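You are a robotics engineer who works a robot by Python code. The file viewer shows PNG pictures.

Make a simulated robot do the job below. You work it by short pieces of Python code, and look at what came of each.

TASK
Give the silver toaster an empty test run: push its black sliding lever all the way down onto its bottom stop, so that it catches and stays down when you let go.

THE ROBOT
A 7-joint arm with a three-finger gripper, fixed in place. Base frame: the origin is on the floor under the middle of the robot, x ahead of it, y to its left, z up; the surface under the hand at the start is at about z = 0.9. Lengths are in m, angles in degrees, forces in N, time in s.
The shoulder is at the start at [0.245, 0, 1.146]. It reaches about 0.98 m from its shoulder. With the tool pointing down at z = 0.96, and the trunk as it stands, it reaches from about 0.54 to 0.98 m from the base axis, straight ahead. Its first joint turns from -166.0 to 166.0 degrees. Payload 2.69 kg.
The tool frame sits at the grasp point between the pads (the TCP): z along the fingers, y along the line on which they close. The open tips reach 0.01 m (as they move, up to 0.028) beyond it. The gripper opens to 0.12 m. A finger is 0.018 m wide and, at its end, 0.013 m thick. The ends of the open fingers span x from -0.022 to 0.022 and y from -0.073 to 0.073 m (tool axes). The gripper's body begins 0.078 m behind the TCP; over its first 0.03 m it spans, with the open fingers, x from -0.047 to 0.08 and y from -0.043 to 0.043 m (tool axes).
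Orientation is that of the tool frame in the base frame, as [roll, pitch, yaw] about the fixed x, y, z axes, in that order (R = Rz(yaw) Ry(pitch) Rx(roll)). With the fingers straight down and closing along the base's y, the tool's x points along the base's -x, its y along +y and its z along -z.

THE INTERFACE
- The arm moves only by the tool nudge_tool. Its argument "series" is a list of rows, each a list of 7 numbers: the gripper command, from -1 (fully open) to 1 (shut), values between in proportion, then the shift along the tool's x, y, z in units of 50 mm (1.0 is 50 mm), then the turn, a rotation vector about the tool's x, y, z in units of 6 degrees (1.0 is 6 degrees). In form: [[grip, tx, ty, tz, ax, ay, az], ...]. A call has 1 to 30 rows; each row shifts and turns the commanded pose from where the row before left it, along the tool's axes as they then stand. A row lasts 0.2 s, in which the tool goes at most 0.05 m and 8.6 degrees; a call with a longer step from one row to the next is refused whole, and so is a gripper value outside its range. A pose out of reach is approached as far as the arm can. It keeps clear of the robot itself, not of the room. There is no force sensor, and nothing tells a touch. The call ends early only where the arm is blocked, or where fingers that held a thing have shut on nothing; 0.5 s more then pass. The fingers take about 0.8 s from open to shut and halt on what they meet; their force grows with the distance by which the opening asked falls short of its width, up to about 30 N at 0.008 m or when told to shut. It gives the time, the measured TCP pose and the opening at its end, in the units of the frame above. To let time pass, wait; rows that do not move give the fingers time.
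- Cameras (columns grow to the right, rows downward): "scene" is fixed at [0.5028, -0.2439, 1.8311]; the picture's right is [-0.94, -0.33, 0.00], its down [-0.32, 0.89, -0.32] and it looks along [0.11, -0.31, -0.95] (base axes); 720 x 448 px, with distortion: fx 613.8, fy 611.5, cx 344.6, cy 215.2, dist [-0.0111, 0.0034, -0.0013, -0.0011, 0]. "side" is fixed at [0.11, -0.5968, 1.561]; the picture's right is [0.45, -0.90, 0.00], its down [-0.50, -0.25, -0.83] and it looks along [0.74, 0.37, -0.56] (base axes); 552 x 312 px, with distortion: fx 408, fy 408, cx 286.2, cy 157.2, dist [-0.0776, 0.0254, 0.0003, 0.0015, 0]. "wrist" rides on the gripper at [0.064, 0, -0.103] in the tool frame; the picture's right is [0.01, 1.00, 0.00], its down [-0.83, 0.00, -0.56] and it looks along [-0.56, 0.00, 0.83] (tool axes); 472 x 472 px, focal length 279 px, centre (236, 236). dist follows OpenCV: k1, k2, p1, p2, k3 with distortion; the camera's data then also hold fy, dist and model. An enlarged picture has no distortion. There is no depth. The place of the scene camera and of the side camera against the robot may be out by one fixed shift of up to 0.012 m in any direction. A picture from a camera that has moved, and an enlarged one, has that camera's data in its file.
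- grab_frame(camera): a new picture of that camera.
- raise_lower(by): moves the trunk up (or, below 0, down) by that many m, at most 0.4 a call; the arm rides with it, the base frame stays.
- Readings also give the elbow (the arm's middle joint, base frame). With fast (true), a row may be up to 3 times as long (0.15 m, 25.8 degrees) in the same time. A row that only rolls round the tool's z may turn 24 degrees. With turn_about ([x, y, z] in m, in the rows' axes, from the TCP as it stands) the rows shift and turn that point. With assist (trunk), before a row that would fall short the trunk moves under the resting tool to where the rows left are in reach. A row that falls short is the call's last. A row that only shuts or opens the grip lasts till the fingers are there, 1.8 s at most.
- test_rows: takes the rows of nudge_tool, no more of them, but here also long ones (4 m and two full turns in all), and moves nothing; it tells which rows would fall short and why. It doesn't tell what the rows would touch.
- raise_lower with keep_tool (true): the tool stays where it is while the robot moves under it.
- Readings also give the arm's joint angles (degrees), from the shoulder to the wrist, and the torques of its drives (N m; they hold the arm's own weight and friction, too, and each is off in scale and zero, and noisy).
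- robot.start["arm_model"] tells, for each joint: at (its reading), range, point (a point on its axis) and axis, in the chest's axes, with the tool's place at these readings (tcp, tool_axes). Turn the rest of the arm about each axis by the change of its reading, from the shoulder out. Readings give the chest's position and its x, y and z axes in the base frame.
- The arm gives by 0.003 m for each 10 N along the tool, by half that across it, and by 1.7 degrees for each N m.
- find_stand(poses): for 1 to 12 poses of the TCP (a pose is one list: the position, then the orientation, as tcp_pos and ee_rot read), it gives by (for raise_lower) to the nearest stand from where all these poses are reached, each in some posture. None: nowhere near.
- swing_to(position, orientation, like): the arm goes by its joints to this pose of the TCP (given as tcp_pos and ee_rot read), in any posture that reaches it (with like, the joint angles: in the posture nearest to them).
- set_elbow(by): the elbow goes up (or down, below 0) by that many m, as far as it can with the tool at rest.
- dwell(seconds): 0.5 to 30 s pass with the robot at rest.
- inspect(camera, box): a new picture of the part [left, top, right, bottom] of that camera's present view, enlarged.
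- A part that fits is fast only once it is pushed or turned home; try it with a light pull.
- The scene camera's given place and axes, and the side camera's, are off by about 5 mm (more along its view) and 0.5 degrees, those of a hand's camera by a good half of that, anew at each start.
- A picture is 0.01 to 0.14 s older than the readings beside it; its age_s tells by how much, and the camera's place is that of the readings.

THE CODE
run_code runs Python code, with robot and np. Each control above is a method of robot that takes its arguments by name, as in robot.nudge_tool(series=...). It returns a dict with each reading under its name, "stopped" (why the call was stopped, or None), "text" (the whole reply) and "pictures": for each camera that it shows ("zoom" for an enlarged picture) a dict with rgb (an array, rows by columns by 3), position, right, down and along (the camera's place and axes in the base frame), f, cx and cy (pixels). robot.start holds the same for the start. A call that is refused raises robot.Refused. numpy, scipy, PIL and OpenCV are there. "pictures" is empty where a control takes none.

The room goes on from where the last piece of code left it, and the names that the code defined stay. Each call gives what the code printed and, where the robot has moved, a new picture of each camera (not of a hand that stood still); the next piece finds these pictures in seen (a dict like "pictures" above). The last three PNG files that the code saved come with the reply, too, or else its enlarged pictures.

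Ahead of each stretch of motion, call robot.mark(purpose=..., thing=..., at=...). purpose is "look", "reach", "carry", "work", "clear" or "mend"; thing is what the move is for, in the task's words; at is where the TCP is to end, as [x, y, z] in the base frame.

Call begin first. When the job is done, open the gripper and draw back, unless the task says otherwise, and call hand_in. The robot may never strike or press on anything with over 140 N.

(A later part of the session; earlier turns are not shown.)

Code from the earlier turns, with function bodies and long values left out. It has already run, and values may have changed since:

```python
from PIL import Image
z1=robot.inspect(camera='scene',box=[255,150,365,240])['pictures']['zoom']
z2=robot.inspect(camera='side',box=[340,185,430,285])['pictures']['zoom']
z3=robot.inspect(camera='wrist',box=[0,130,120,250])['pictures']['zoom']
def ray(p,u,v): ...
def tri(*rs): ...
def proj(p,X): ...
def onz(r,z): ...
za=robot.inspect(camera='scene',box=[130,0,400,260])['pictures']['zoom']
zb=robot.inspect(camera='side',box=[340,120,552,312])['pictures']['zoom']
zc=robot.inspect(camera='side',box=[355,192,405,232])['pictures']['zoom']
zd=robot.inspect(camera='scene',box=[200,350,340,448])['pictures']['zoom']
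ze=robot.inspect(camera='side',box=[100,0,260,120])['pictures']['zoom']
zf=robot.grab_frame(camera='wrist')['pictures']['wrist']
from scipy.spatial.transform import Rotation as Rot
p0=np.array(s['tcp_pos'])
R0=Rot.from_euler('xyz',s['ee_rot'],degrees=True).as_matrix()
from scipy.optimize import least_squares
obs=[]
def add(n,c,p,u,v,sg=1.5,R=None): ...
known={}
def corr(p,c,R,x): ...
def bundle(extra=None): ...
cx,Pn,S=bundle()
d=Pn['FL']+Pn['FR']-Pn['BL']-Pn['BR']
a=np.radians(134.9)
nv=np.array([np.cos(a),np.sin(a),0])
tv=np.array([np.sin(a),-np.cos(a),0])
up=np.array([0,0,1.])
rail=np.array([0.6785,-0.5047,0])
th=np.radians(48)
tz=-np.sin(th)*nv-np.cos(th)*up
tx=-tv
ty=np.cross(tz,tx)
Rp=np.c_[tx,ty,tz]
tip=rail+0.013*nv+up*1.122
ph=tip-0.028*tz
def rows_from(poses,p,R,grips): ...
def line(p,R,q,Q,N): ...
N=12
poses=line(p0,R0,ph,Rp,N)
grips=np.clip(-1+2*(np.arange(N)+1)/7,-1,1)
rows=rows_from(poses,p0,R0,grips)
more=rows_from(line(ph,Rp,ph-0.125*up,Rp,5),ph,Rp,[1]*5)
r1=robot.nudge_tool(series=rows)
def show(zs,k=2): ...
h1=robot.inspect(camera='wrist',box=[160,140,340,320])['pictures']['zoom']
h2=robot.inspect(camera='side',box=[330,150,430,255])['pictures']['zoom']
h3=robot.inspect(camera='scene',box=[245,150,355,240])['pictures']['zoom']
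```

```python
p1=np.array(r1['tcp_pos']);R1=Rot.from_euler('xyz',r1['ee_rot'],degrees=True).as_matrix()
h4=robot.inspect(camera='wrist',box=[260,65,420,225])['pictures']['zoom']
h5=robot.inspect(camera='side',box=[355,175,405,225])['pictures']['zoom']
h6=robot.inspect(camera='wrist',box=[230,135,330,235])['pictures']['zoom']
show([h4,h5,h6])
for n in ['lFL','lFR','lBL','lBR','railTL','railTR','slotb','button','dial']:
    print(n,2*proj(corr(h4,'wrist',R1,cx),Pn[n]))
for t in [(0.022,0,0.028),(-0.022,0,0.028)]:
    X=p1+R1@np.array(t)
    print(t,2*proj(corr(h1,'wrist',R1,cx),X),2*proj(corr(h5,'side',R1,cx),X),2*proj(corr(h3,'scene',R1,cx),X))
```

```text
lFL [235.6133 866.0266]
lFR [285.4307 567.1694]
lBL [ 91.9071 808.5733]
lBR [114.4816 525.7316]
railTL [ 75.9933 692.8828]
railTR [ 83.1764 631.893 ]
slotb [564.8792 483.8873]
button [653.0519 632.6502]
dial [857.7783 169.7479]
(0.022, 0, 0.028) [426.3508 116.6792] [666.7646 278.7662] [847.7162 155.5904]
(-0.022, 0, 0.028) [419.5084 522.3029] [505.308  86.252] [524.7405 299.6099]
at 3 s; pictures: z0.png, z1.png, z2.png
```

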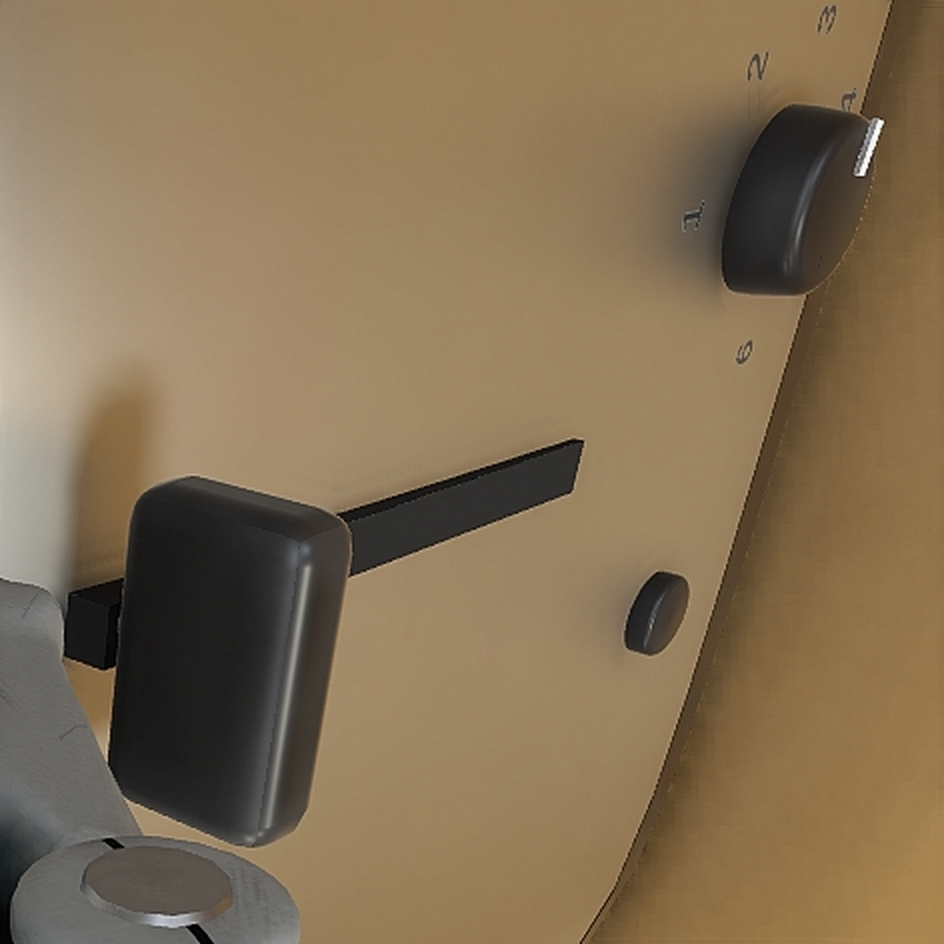

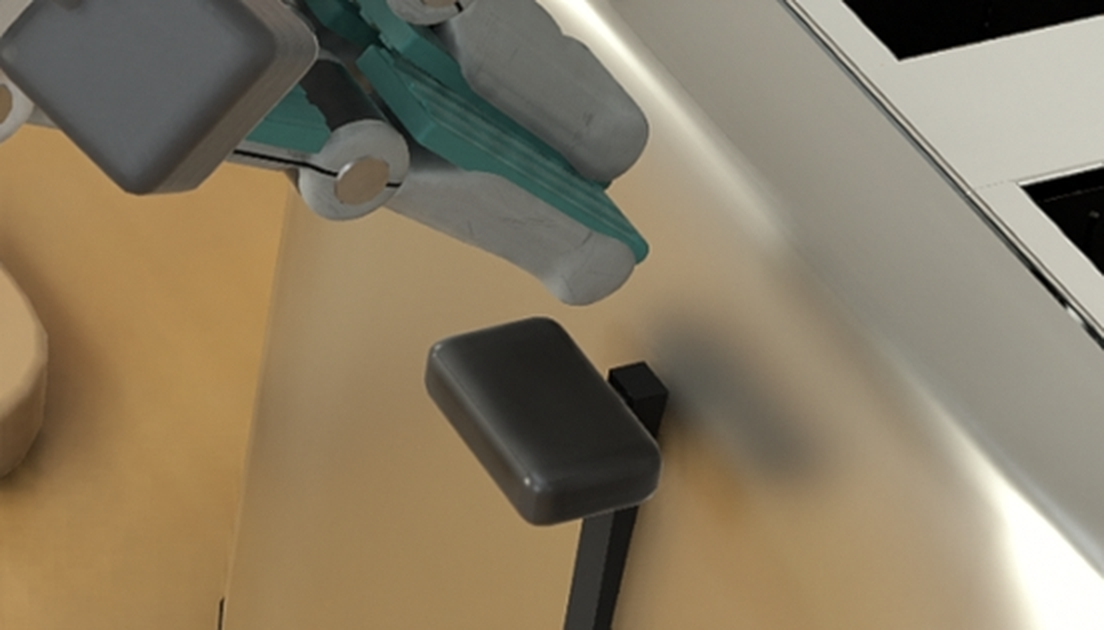

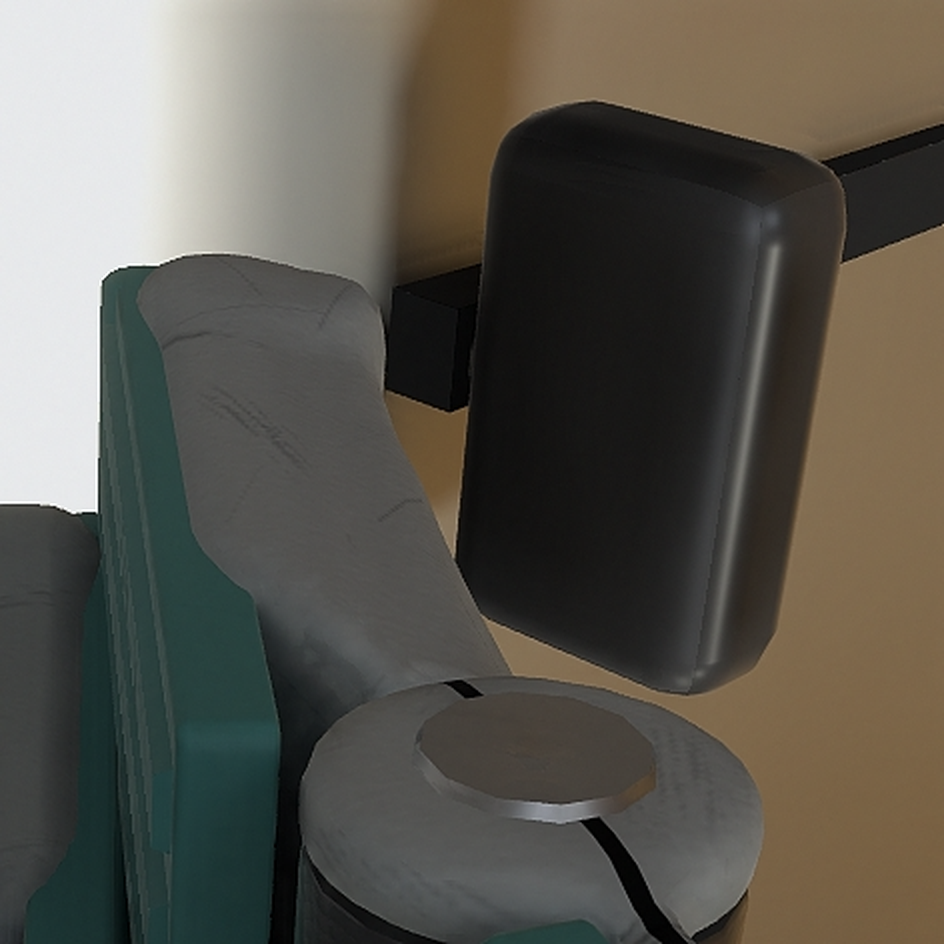

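```python
add('railTR','wrist',h6,457/2,309/2,2,R1);add('railTL','wrist',h6,450/2,412/2,2,R1)
add('lFR','wrist',h6,765/2,208/2,6,R1);add('lFL','wrist',h6,694/2,688/2,6,R1)
add('lBR','wrist',h6,503/2,145/2,8,R1);add('lBL','wrist',h6,462/2,590/2,8,R1)
add('slotb','wrist',h4,578/2,467/2,1.5,R1);add('button','wrist',h4,670/2,617/2,2,R1);add('dial','wrist',h4,871/2,148/2,2,R1)
known['c1']=p1+R1@np.array([0.0215,0,0.0275]);known['c2']=p1+R1@np.array([-0.0215,0,0.0275])
add('c1','wrist',h6,103/2,270/2,3,R1);add('c1','side',h5,649/2,251/2,2);add('c1','scene',h3,850/2,166/2,1.5)
add('c2','scene',h3,529/2,307/2,1.5)
cx,Pn,S=bundle()
print(S.cost,cx.reshape(-1,3))
rl=(Pn['railTL']+Pn['railTR'])/2
def loc(X): return np.round(np.array([(X-rl)@nv,(X-rl)@tv,X[2]])*1000,1)
for n in Pn: print(n,Pn[n],loc(Pn[n]))
print('tip by FK',loc(p1+R1@np.array([0,0,0.0275])))
W=corr(h6,'wrist',R1,cx);W1=corr(h1,'wrist',R1,cx);SD=corr(h5,'side',R1,cx)
def ont(r,t):
    o,d=r;return o+d*(t-(o-rl)@tv)/(d@tv)
t0=loc((Pn['c1']+Pn['c2'])/2)[1]/1000
for uv in [(635,265),(610,297),(582,305),(562,298),(540,278),(392,212),(345,219)]:
    print('lower finger outline',uv,loc(ont(ray(SD,uv[0]/2,uv[1]/2),t0-0.021)))
for uv in [(648,135),(640,160),(608,183)]:
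    print('upper finger outline',uv,loc(ont(ray(SD,uv[0]/2,uv[1]/2),t0-0.008)))
for uv in [(365,290),(384,325)]:
    print('lower finger wrist',uv,loc(ont(ray(W,uv[0]/2,uv[1]/2),t0-0.020)))
print('upper finger wrist',loc(ont(ray(W1,298/2,275/2),t0-0.008)))
```

```text
37.93066662221344 [[ 0.0051  0.0028 -0.0034]
 [ 0.0044 -0.0073 -0.0059]
 [-0.0032 -0.0016  0.0014]
 [ 0.0044  0.0058  0.0018]
 [ 0.     -0.0039  0.0036]
 [-0.0042  0.0062  0.0033]
 [ 0.0044  0.0027 -0.0044]]
BL [ 0.9093 -0.5741  1.1126] [-210.4  115.5 1112.6]
BR [ 0.7441 -0.7367  1.1129] [-208.9 -116.3 1112.9]
FL [ 0.7894 -0.4548  1.1125] [ -41.1  114.8 1112.5]
FR [ 0.6256 -0.6179  1.1131] [ -41.1 -116.4 1113.1]
button [ 0.6968 -0.4829  0.9418] [  4.3  29.3 941.8]
c1 [ 0.6544 -0.5106  1.1228] [  14.6  -20.2 1122.8]
c2 [ 0.6854 -0.48    1.1219] [  14.4   23.3 1121.9]
dial [ 0.6434 -0.5245  0.9393] [ 12.5 -37.9 939.3]
f1 [ 0.5373 -0.119   1.2741] [ 374.6  173.2 1274.1]
f2 [ 0.555  -0.1191  1.274 ] [ 362.1  185.7 1274. ]
f3 [ 0.5633 -0.1192  1.2742] [ 356.1  191.6 1274.2]
f4 [ 0.5812 -0.1189  1.274 ] [ 343.7  204.4 1274. ]
f5 [ 0.5507 -0.2398  1.2732] [ 279.6   97.5 1273.2]
f6 [ 0.5676 -0.239   1.2736] [ 268.2  110.  1273.6]
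lBL [ 0.6864 -0.4932  1.0799] [   4.4   14.7 1079.9]
lBR [ 0.6646 -0.5147  1.0805] [   4.4  -15.9 1080.5]
lFL [ 0.673  -0.4801  1.0795] [  23.1   14.5 1079.5]
lFR [ 0.6509 -0.5016  1.0797] [  23.5  -16.4 1079.7]
railTL [ 0.6816 -0.5042  1.0777] [  -0.1    3.6 1077.7]
railTR [ 0.6764 -0.5091  1.0781] [   0.1   -3.6 1078.1]
slotb [ 0.678  -0.5062  0.979 ] [  1.   -0.4 979. ]
tip by FK [  13.8    1.9 1122.2]
lower finger outline (635, 265) [  15.8  -19.4 1119.5]
lower finger outline (610, 297) [  18.9  -19.4 1114.8]
lower finger outline (582, 305) [  23.   -19.4 1114.5]
lower finger outline (562, 298) [  26.4  -19.4 1116.6]
lower finger outline (540, 278) [  30.3  -19.4 1121.2]
lower finger outline (392, 212) [  54.2  -19.4 1138.7]
lower finger outline (345, 219) [  61.1  -19.4 1139.4]
upper finger outline (648, 135) [   7.9   -6.4 1129.8]
upper finger outline (640, 160) [   8.5   -6.4 1125.7]
upper finger outline (608, 183) [  13.    -6.4 1122.9]
lower finger wrist (365, 290) [  21.6  -18.4 1111.8]
lower finger wrist (384, 325) [  25.5  -18.4 1114.8]
upper finger wrist [   7.9   -6.4 1132.7]
at 3 s; pictures: none, as the robot has not moved
```

```python
pc=p1-0.003*nv-0.002*tv;pc[2]=1.111
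pb=pc.copy();pb[2]=1.016
pts=[p1+(pc-p1)*k for k in (0.28,0.66,1.0)]
zs=[1.102,1.091,1.079,1.067,1.055,1.044,1.034,1.026,1.020,1.016]
pts+=[np.r_[pc[:2],z] for z in zs]
rows=rows_from([(q,R1) for q in pts],p1,R1,[1]*len(pts))
t=robot.test_rows(series=rows)['text'];print(t)
if 'every row is in reach' in t:
    robot.mark(purpose='work',thing="toaster's black sliding lever",at=pb.tolist())
    r2=robot.nudge_tool(series=rows);print(pb,r2['text'])
    g1=robot.inspect(camera='wrist',box=[170,70,400,300])['pictures']['zoom']
    g2=robot.inspect(camera='side',box=[350,205,410,265])['pictures']['zoom']
    show([g1,g2])
```

```text
every row is in reach
[ 0.6569 -0.4846  1.016 ] time_s: 6.0
tcp_pos: [0.6551, -0.4867, 1.0211]
ee_rot: [-131.3, -0.3, -135.0]
grip_width: 0.0001
joint angles: [62.4, 33.6, 13.3, 115.7, 0.8, -16.9, -100.5]
joint torques: [-0.89, -14.72, 1.49, -3.28, -0.02, 0.48, 0.01]
elbow: [0.3689, -0.217, 1.4542]
joints allow a turn about the tool's z of: [360.0, -210.0]
trunk travel left (down, up): [-0.442, 0.144]
chest position: [0.246, 0.0005, 1.1434]
chest axes: [[1.0, 0.0, -0.0004], [0.0, 1.0, 0.0005], [0.0004, -0.0005, 1.0]]
at 6 s; pictures: scene, wrist, side, z0.png, z1.png
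```

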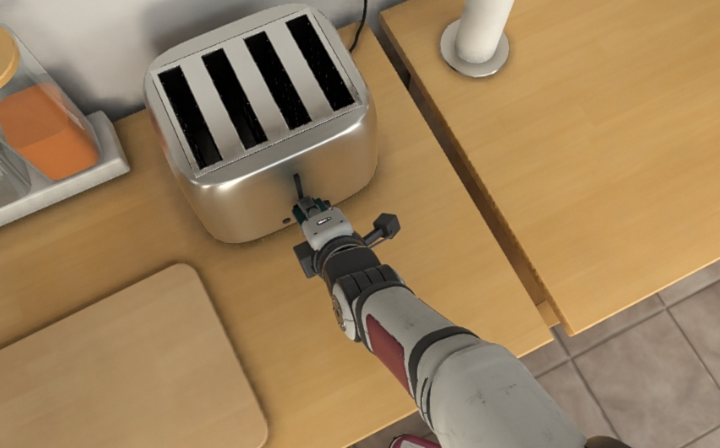

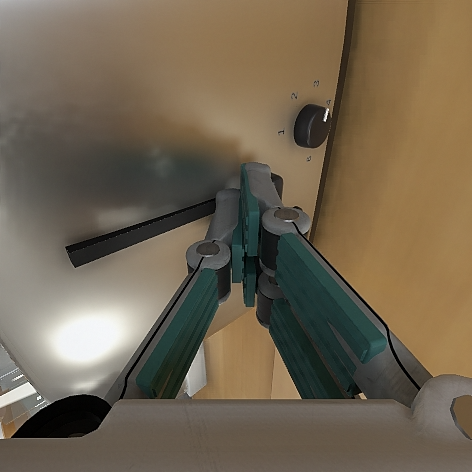

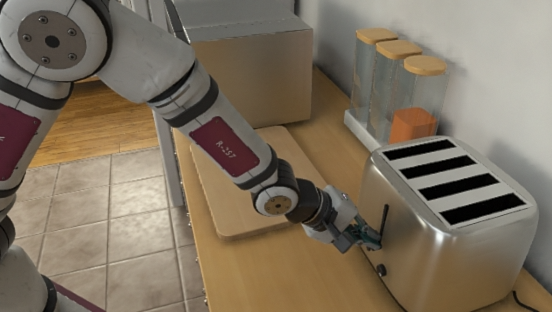

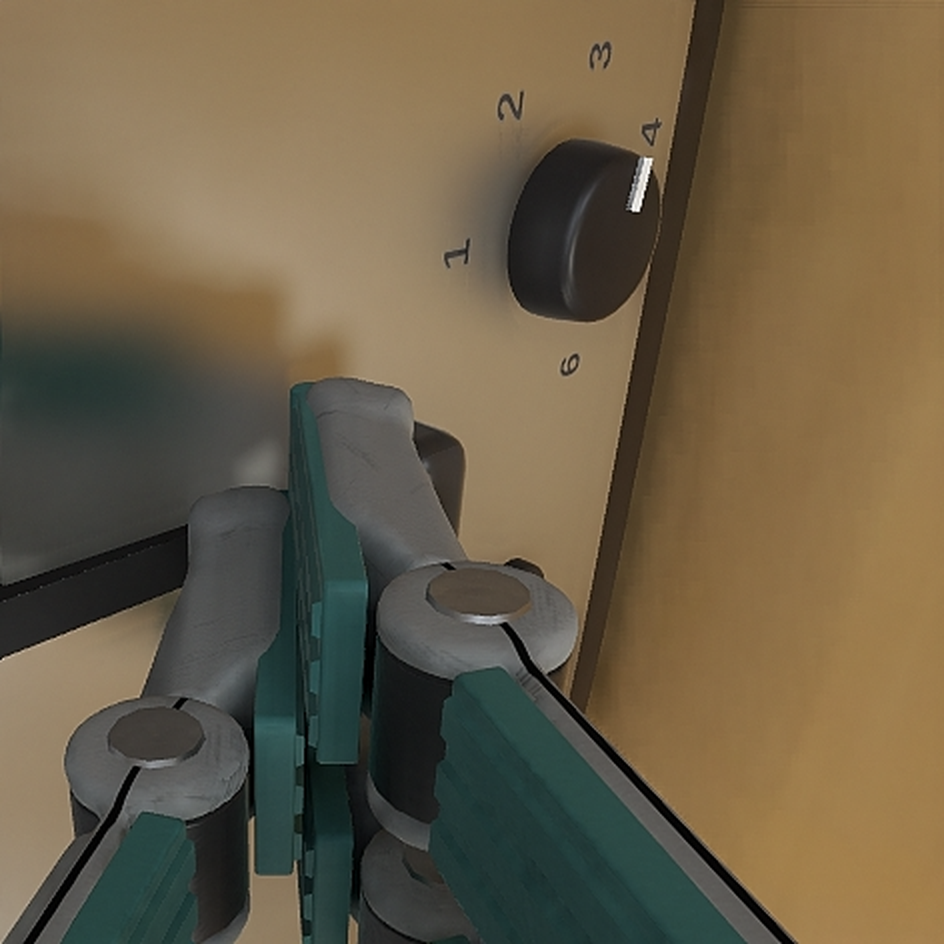

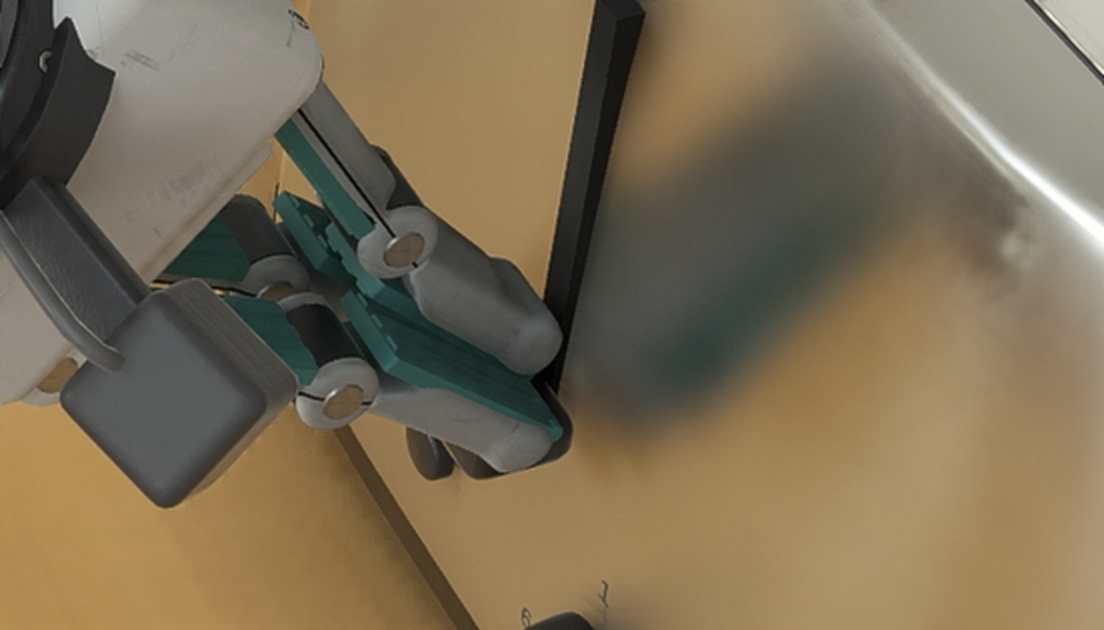

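```python
p2=np.array(r2['tcp_pos']);R2=Rot.from_euler('xyz',r2['ee_rot'],degrees=True).as_matrix()
print('tip',loc(p2+R2@np.array([0,0,0.0275])))
G2=corr(g2,'side',R2,cx);G1=corr(g1,'wrist',R2,cx)
print('lever low corner before',loc(ont(ray(SD,541/2,526/2),-0.0165)),'now',loc(ont(ray(G2,477/2,479/2),-0.0165)))
print('lever back before',loc(ont(ray(SD,661/2,465/2),-0.0165)),'now',loc(ont(ray(G2,573/2,430/2),-0.0165)))
print('wrist lFR',loc(ont(ray(G1,427/2,461/2),-0.0164)))
for n in ['slotb','dial','button']: print(n,2*proj(G1,Pn[n]),2*proj(G2,Pn[n]))
am=robot.start['arm_model']
def jac(q):
    pts=np.array(am['point'],float);ax=np.array(am['axis'],float);tcp=np.array(am['tcp'],float)
    for i in range(7):
        Q=Rot.from_rotvec(ax[i]*np.radians(q[i]-am['at'][i])).as_matrix()
        for j in range(i+1,7): pts[j]=pts[i]+Q@(pts[j]-pts[i]);ax[j]=Q@ax[j]
        tcp=pts[i]+Q@(tcp-pts[i])
    c=tcp+R2@np.array([0,0.012,0.025])
    return np.array([np.cross(ax[i],c-pts[i]) for i in range(7)]),pts,ax
J2,pt2,_=jac(r2['joint angles']);J1,pt1,_=jac(r1['joint angles'])
print(J1,J2)
print(np.array(r2['joint torques'])-r1['joint torques'])
g3=robot.inspect(camera='scene',box=[130,0,400,260])['pictures']['zoom'];show([g3])
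```

```text
tip [  10.4   -2.9 1003. ]
lever low corner before [  21.7  -16.5 1071.7] now [ 22.8 -16.5 986.3]
lever back before [   3.8  -16.5 1077.9] now [  4.3 -16.5 992.5]
wrist lFR [ 25.2 -16.4 995.2]
slotb [366.7762 487.4573] [535.6846 415.7342]
dial [645.9959 180.3719] [554.4145 728.0217]
button [523.1879 595.6766] [422.3786 446.5669]
[[-0.4896 -0.4172 -0.0003]
 [-0.0128  0.0258 -0.6254]
 [ 0.4671  0.3948  0.0534]
 [-0.2167  0.3194 -0.4705]
 [ 0.0112  0.0105  0.0004]
 [-0.0906  0.1627 -0.1826]
 [ 0.0083  0.0084 -0.0001]] [[-0.4939 -0.4169 -0.0003]
 [-0.0689  0.1325 -0.6309]
 [ 0.4847  0.3855  0.078 ]
 [-0.2471  0.3897 -0.3977]
 [-0.0513 -0.0377 -0.0099]
 [-0.0925  0.159  -0.1847]
 [ 0.0084  0.0085 -0.0001]]
[-1.38  2.98  0.78  5.67 -0.05  1.75  0.04]
at 6 s; pictures: z0.png
```

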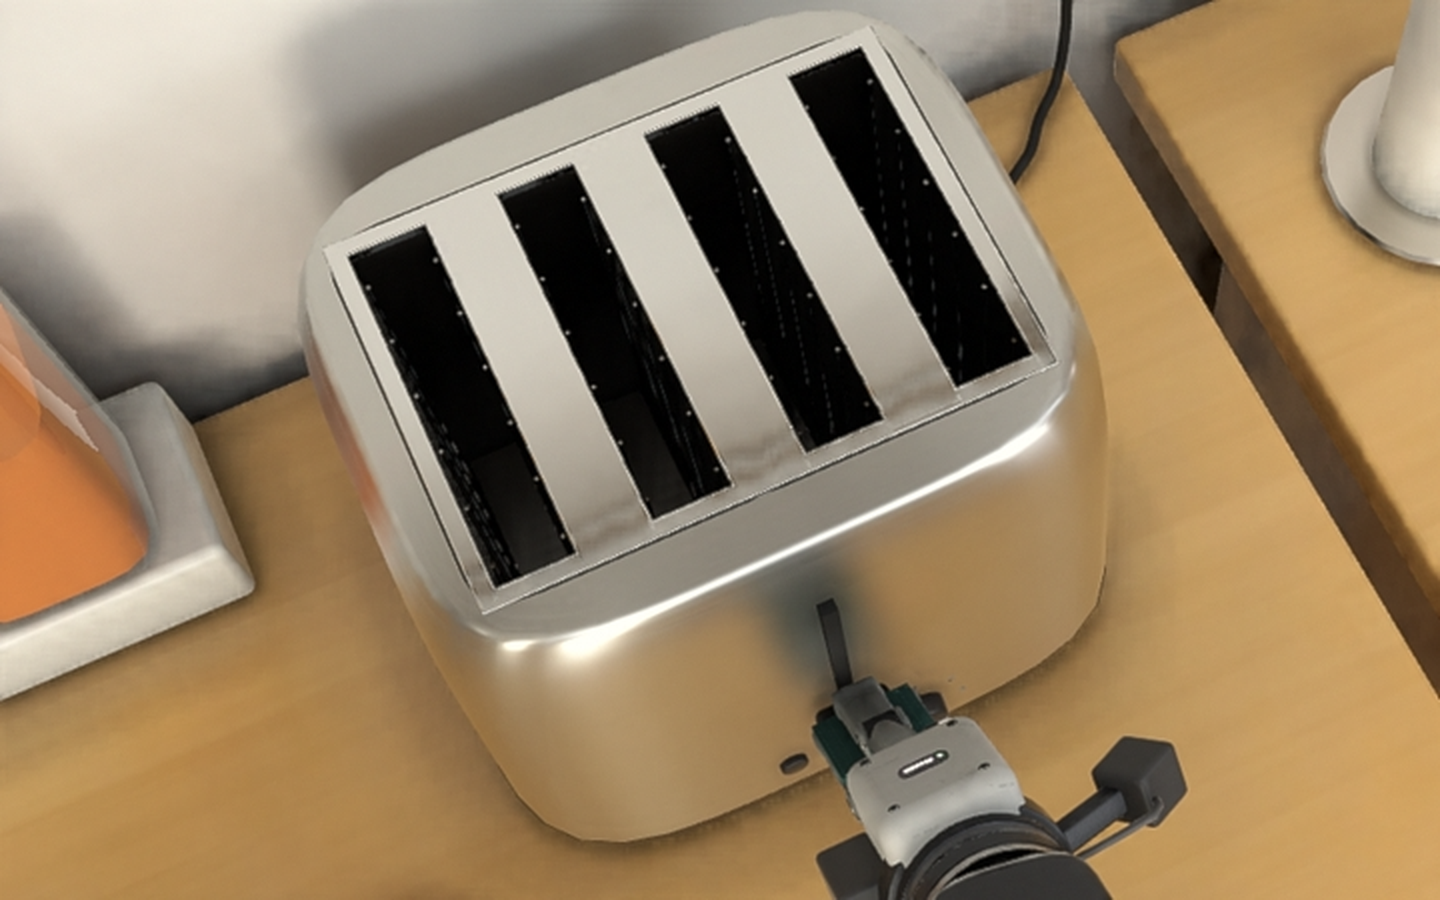

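```python
pb2=pb-0.006*up
rows=rows_from([(pb-0.003*up,R1),(pb2,R1)],pb,R1,[1,1])
robot.mark(purpose='work',thing="toaster's black sliding lever",at=pb2.tolist())
r3=robot.nudge_tool(series=rows);print(pb2,r3['text'])
k1=robot.inspect(camera='wrist',box=[170,70,400,300])['pictures']['zoom']
k2=robot.inspect(camera='side',box=[350,205,410,265])['pictures']['zoom']
show([k1,k2])
```

```text
[ 0.6569 -0.4846  1.01  ] time_s: 6.5
tcp_pos: [0.6549, -0.4865, 1.0206]
ee_rot: [-130.9, -0.3, -135.0]
grip_width: 0.0001
joint angles: [62.4, 33.8, 13.3, 115.9, 0.6, -17.8, -100.4]
joint torques: [-0.27, -7.34, 1.03, 0.09, -0.02, 2.22, -0.03]
elbow: [0.3662, -0.2183, 1.4502]
joints allow a turn about the tool's z of: [360.0, -210.0]
trunk travel left (down, up): [-0.442, 0.144]
chest position: [0.2455, -0.0003, 1.1435]
chest axes: [[1.0, 0.0, 0.0001], [0.0, 1.0, -0.0001], [-0.0001, 0.0001, 1.0]]
at 7 s; pictures: scene, wrist, side, z0.png, z1.png
```

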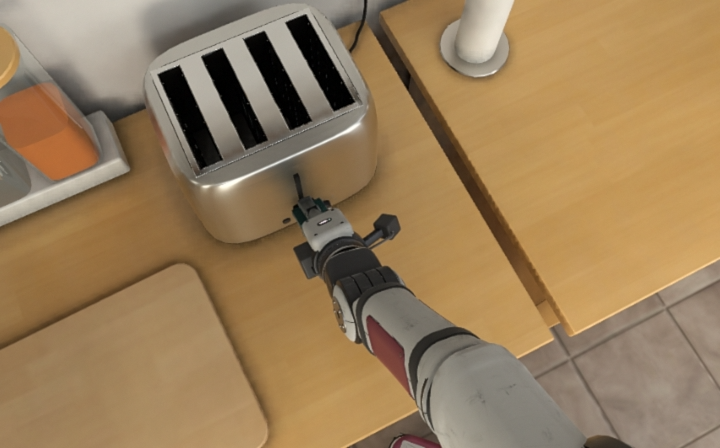

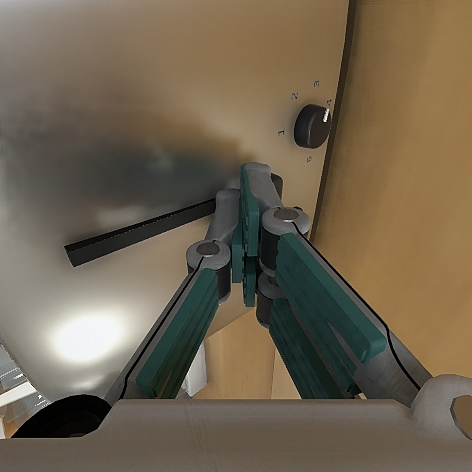

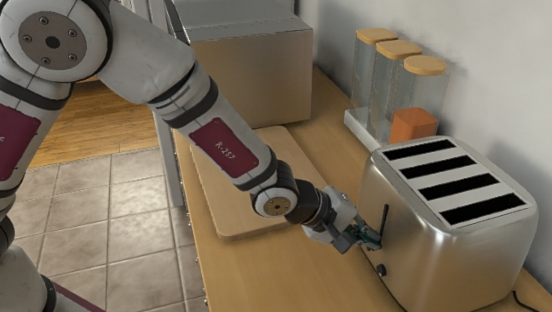

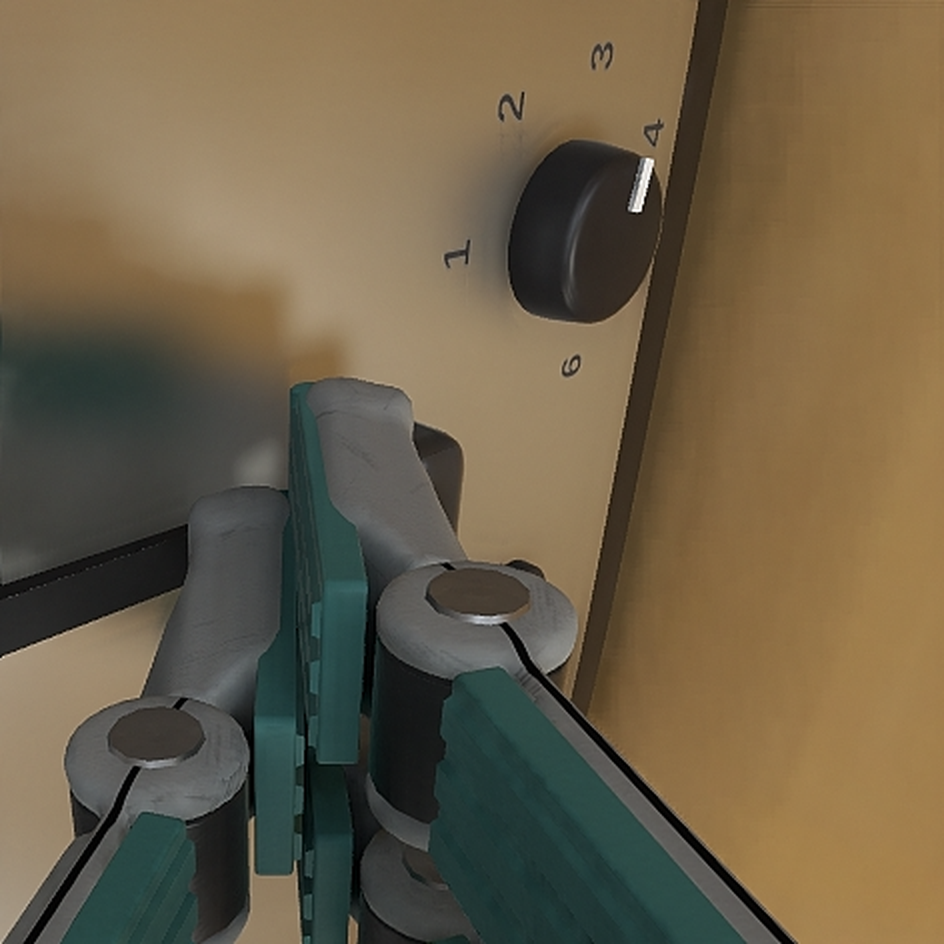

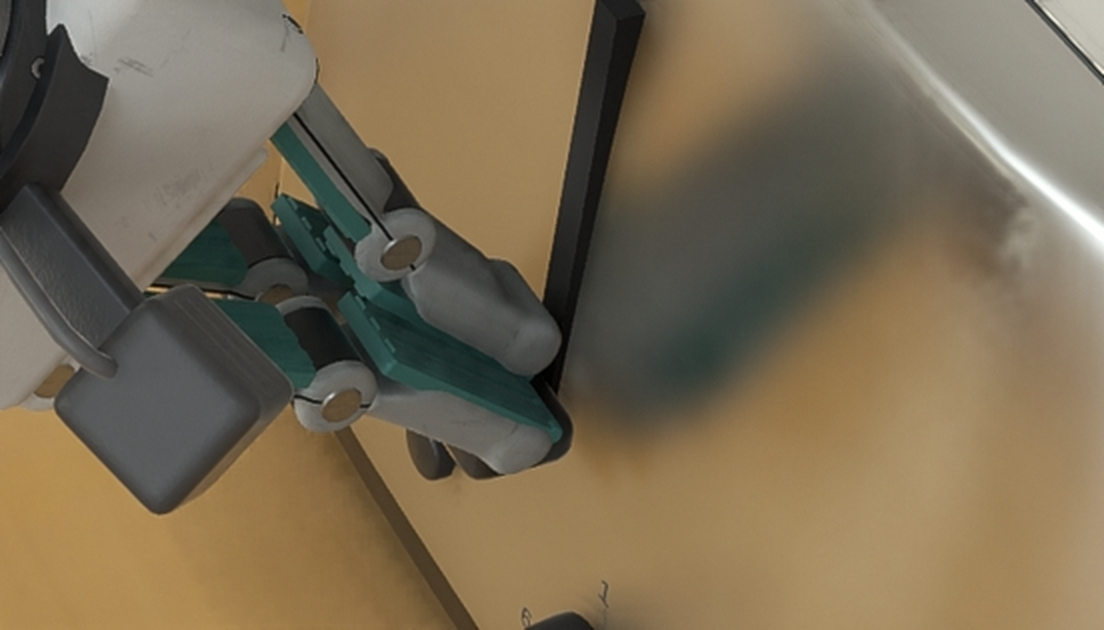

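```python
off=[(0,0.008),(0.002,0.021),(0.011,0.038),(0.027,0.057),(0.047,0.076),(0.067,0.093),(0.084,0.107),(0.095,0.116),(0.10,0.12)]
gr=[1,1,1,1,0.6,0.15,-0.3,-0.7,-1]
pts=[pb2+a*nv+b*up for a,b in off]
rows=rows_from([(q,R1) for q in pts],pb2,R1,gr)
t=robot.test_rows(series=rows)['text'];print(t)
if 'every row is in reach' in t:
    robot.mark(purpose='clear',thing="toaster's black sliding lever",at=pts[-1].tolist())
    r4=robot.nudge_tool(series=rows);print(r4['text'])
    m1=robot.inspect(camera='scene',box=[130,0,400,260])['pictures']['zoom']
    m2=robot.inspect(camera='side',box=[350,205,410,265])['pictures']['zoom']
    show([m1,m2])
```

```text
every row is in reach
time_s: 9.3
tcp_pos: [0.5834, -0.4137, 1.1297]
ee_rot: [-132.0, -0.1, -135.1]
grip_width: 0.12
joint angles: [80.7, 10.7, 29.7, 129.4, -9.7, -6.5, -88.6]
joint torques: [0.39, -12.69, 1.42, -8.24, -0.05, -1.22, 0.0]
elbow: [0.2816, -0.1033, 1.5246]
joints allow a turn about the tool's z of: [360.0, -170.0]
trunk travel left (down, up): [-0.442, 0.144]
chest position: [0.2461, -0.0, 1.1436]
chest axes: [[1.0, 0.0, -0.0005], [0.0, 1.0, 0.0003], [0.0005, -0.0003, 1.0]]
at 9 s; pictures: scene, wrist, side, z0.png, z1.png
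```

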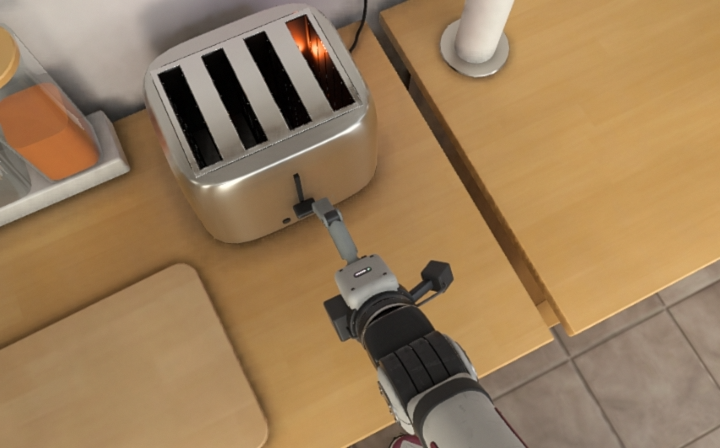

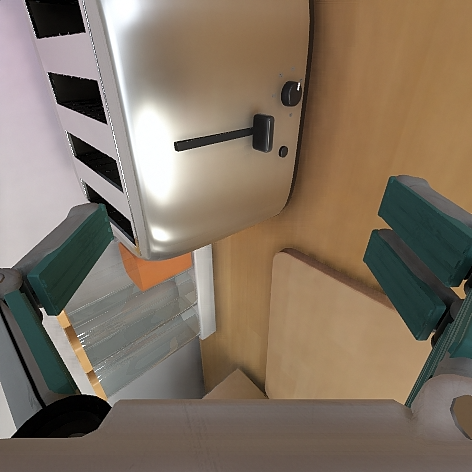

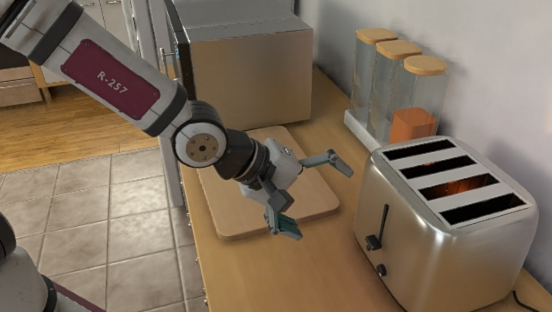

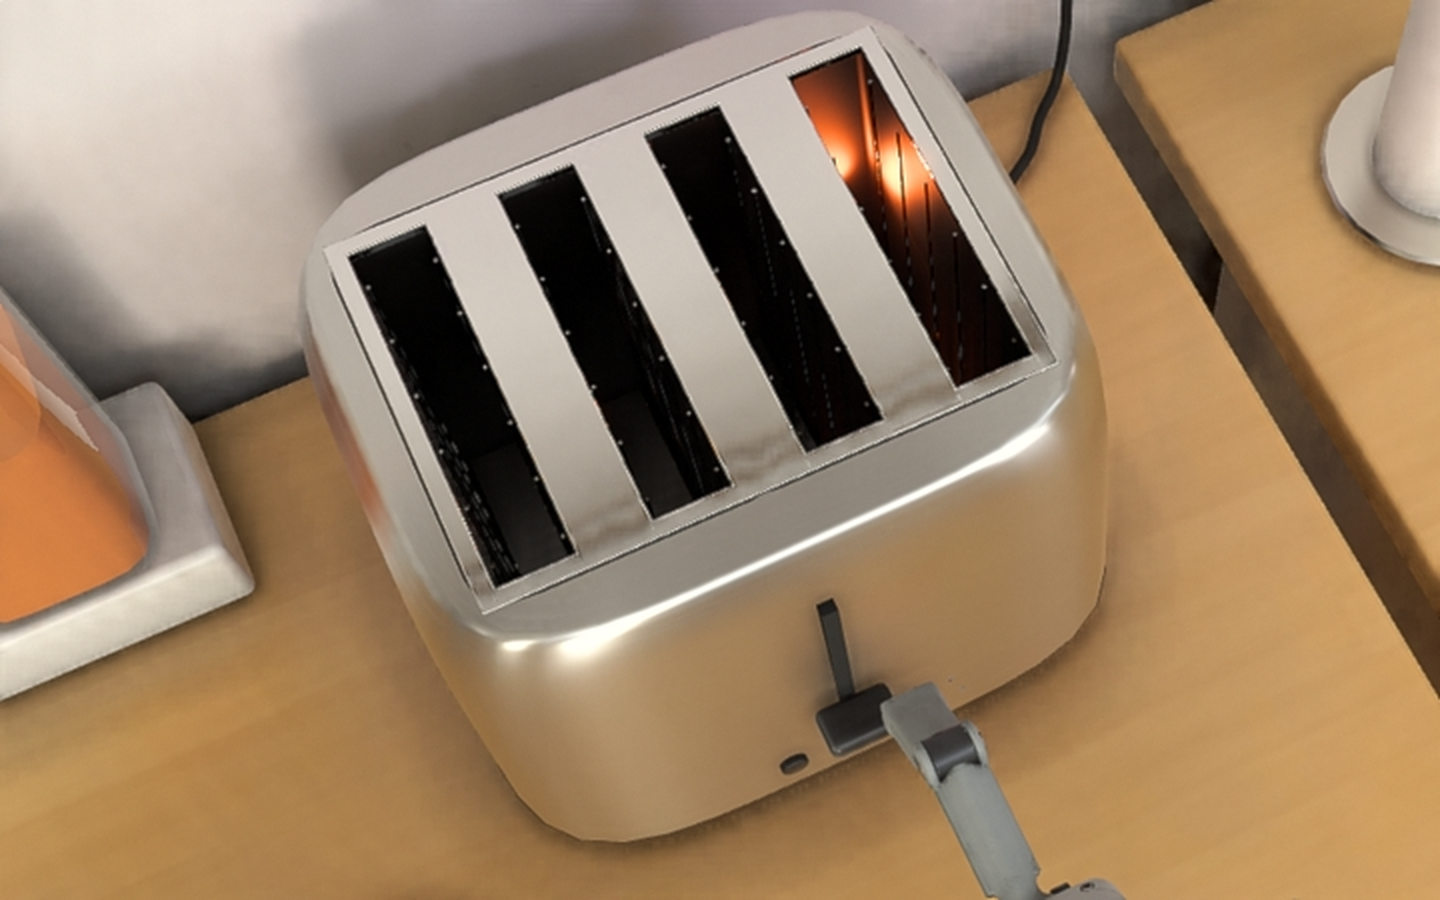

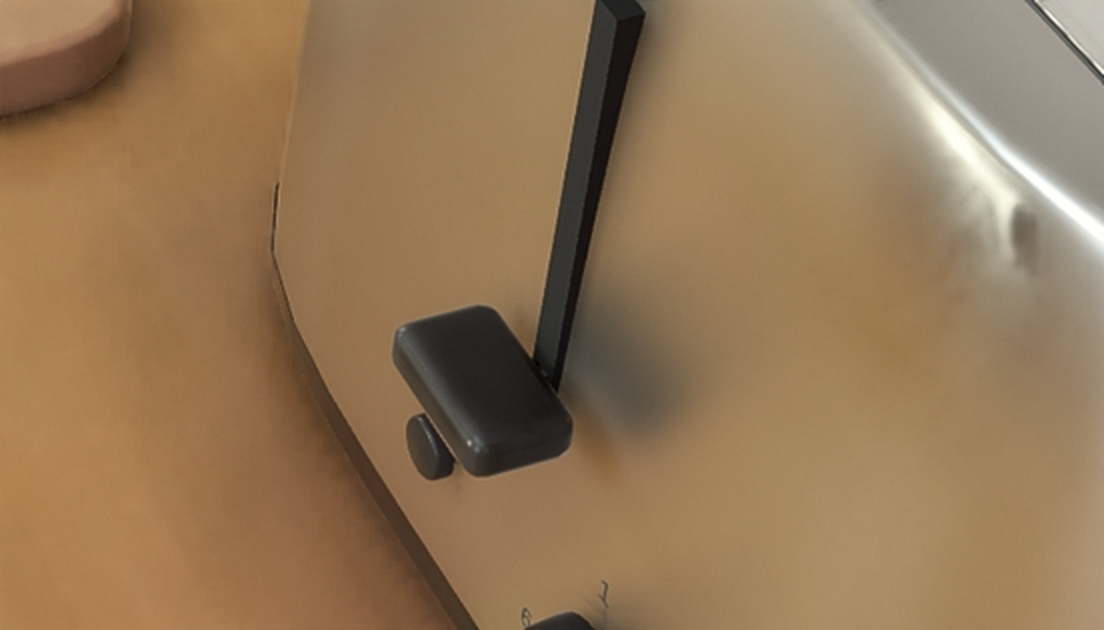

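Request:
hand_in()

```text
Handed in.
```

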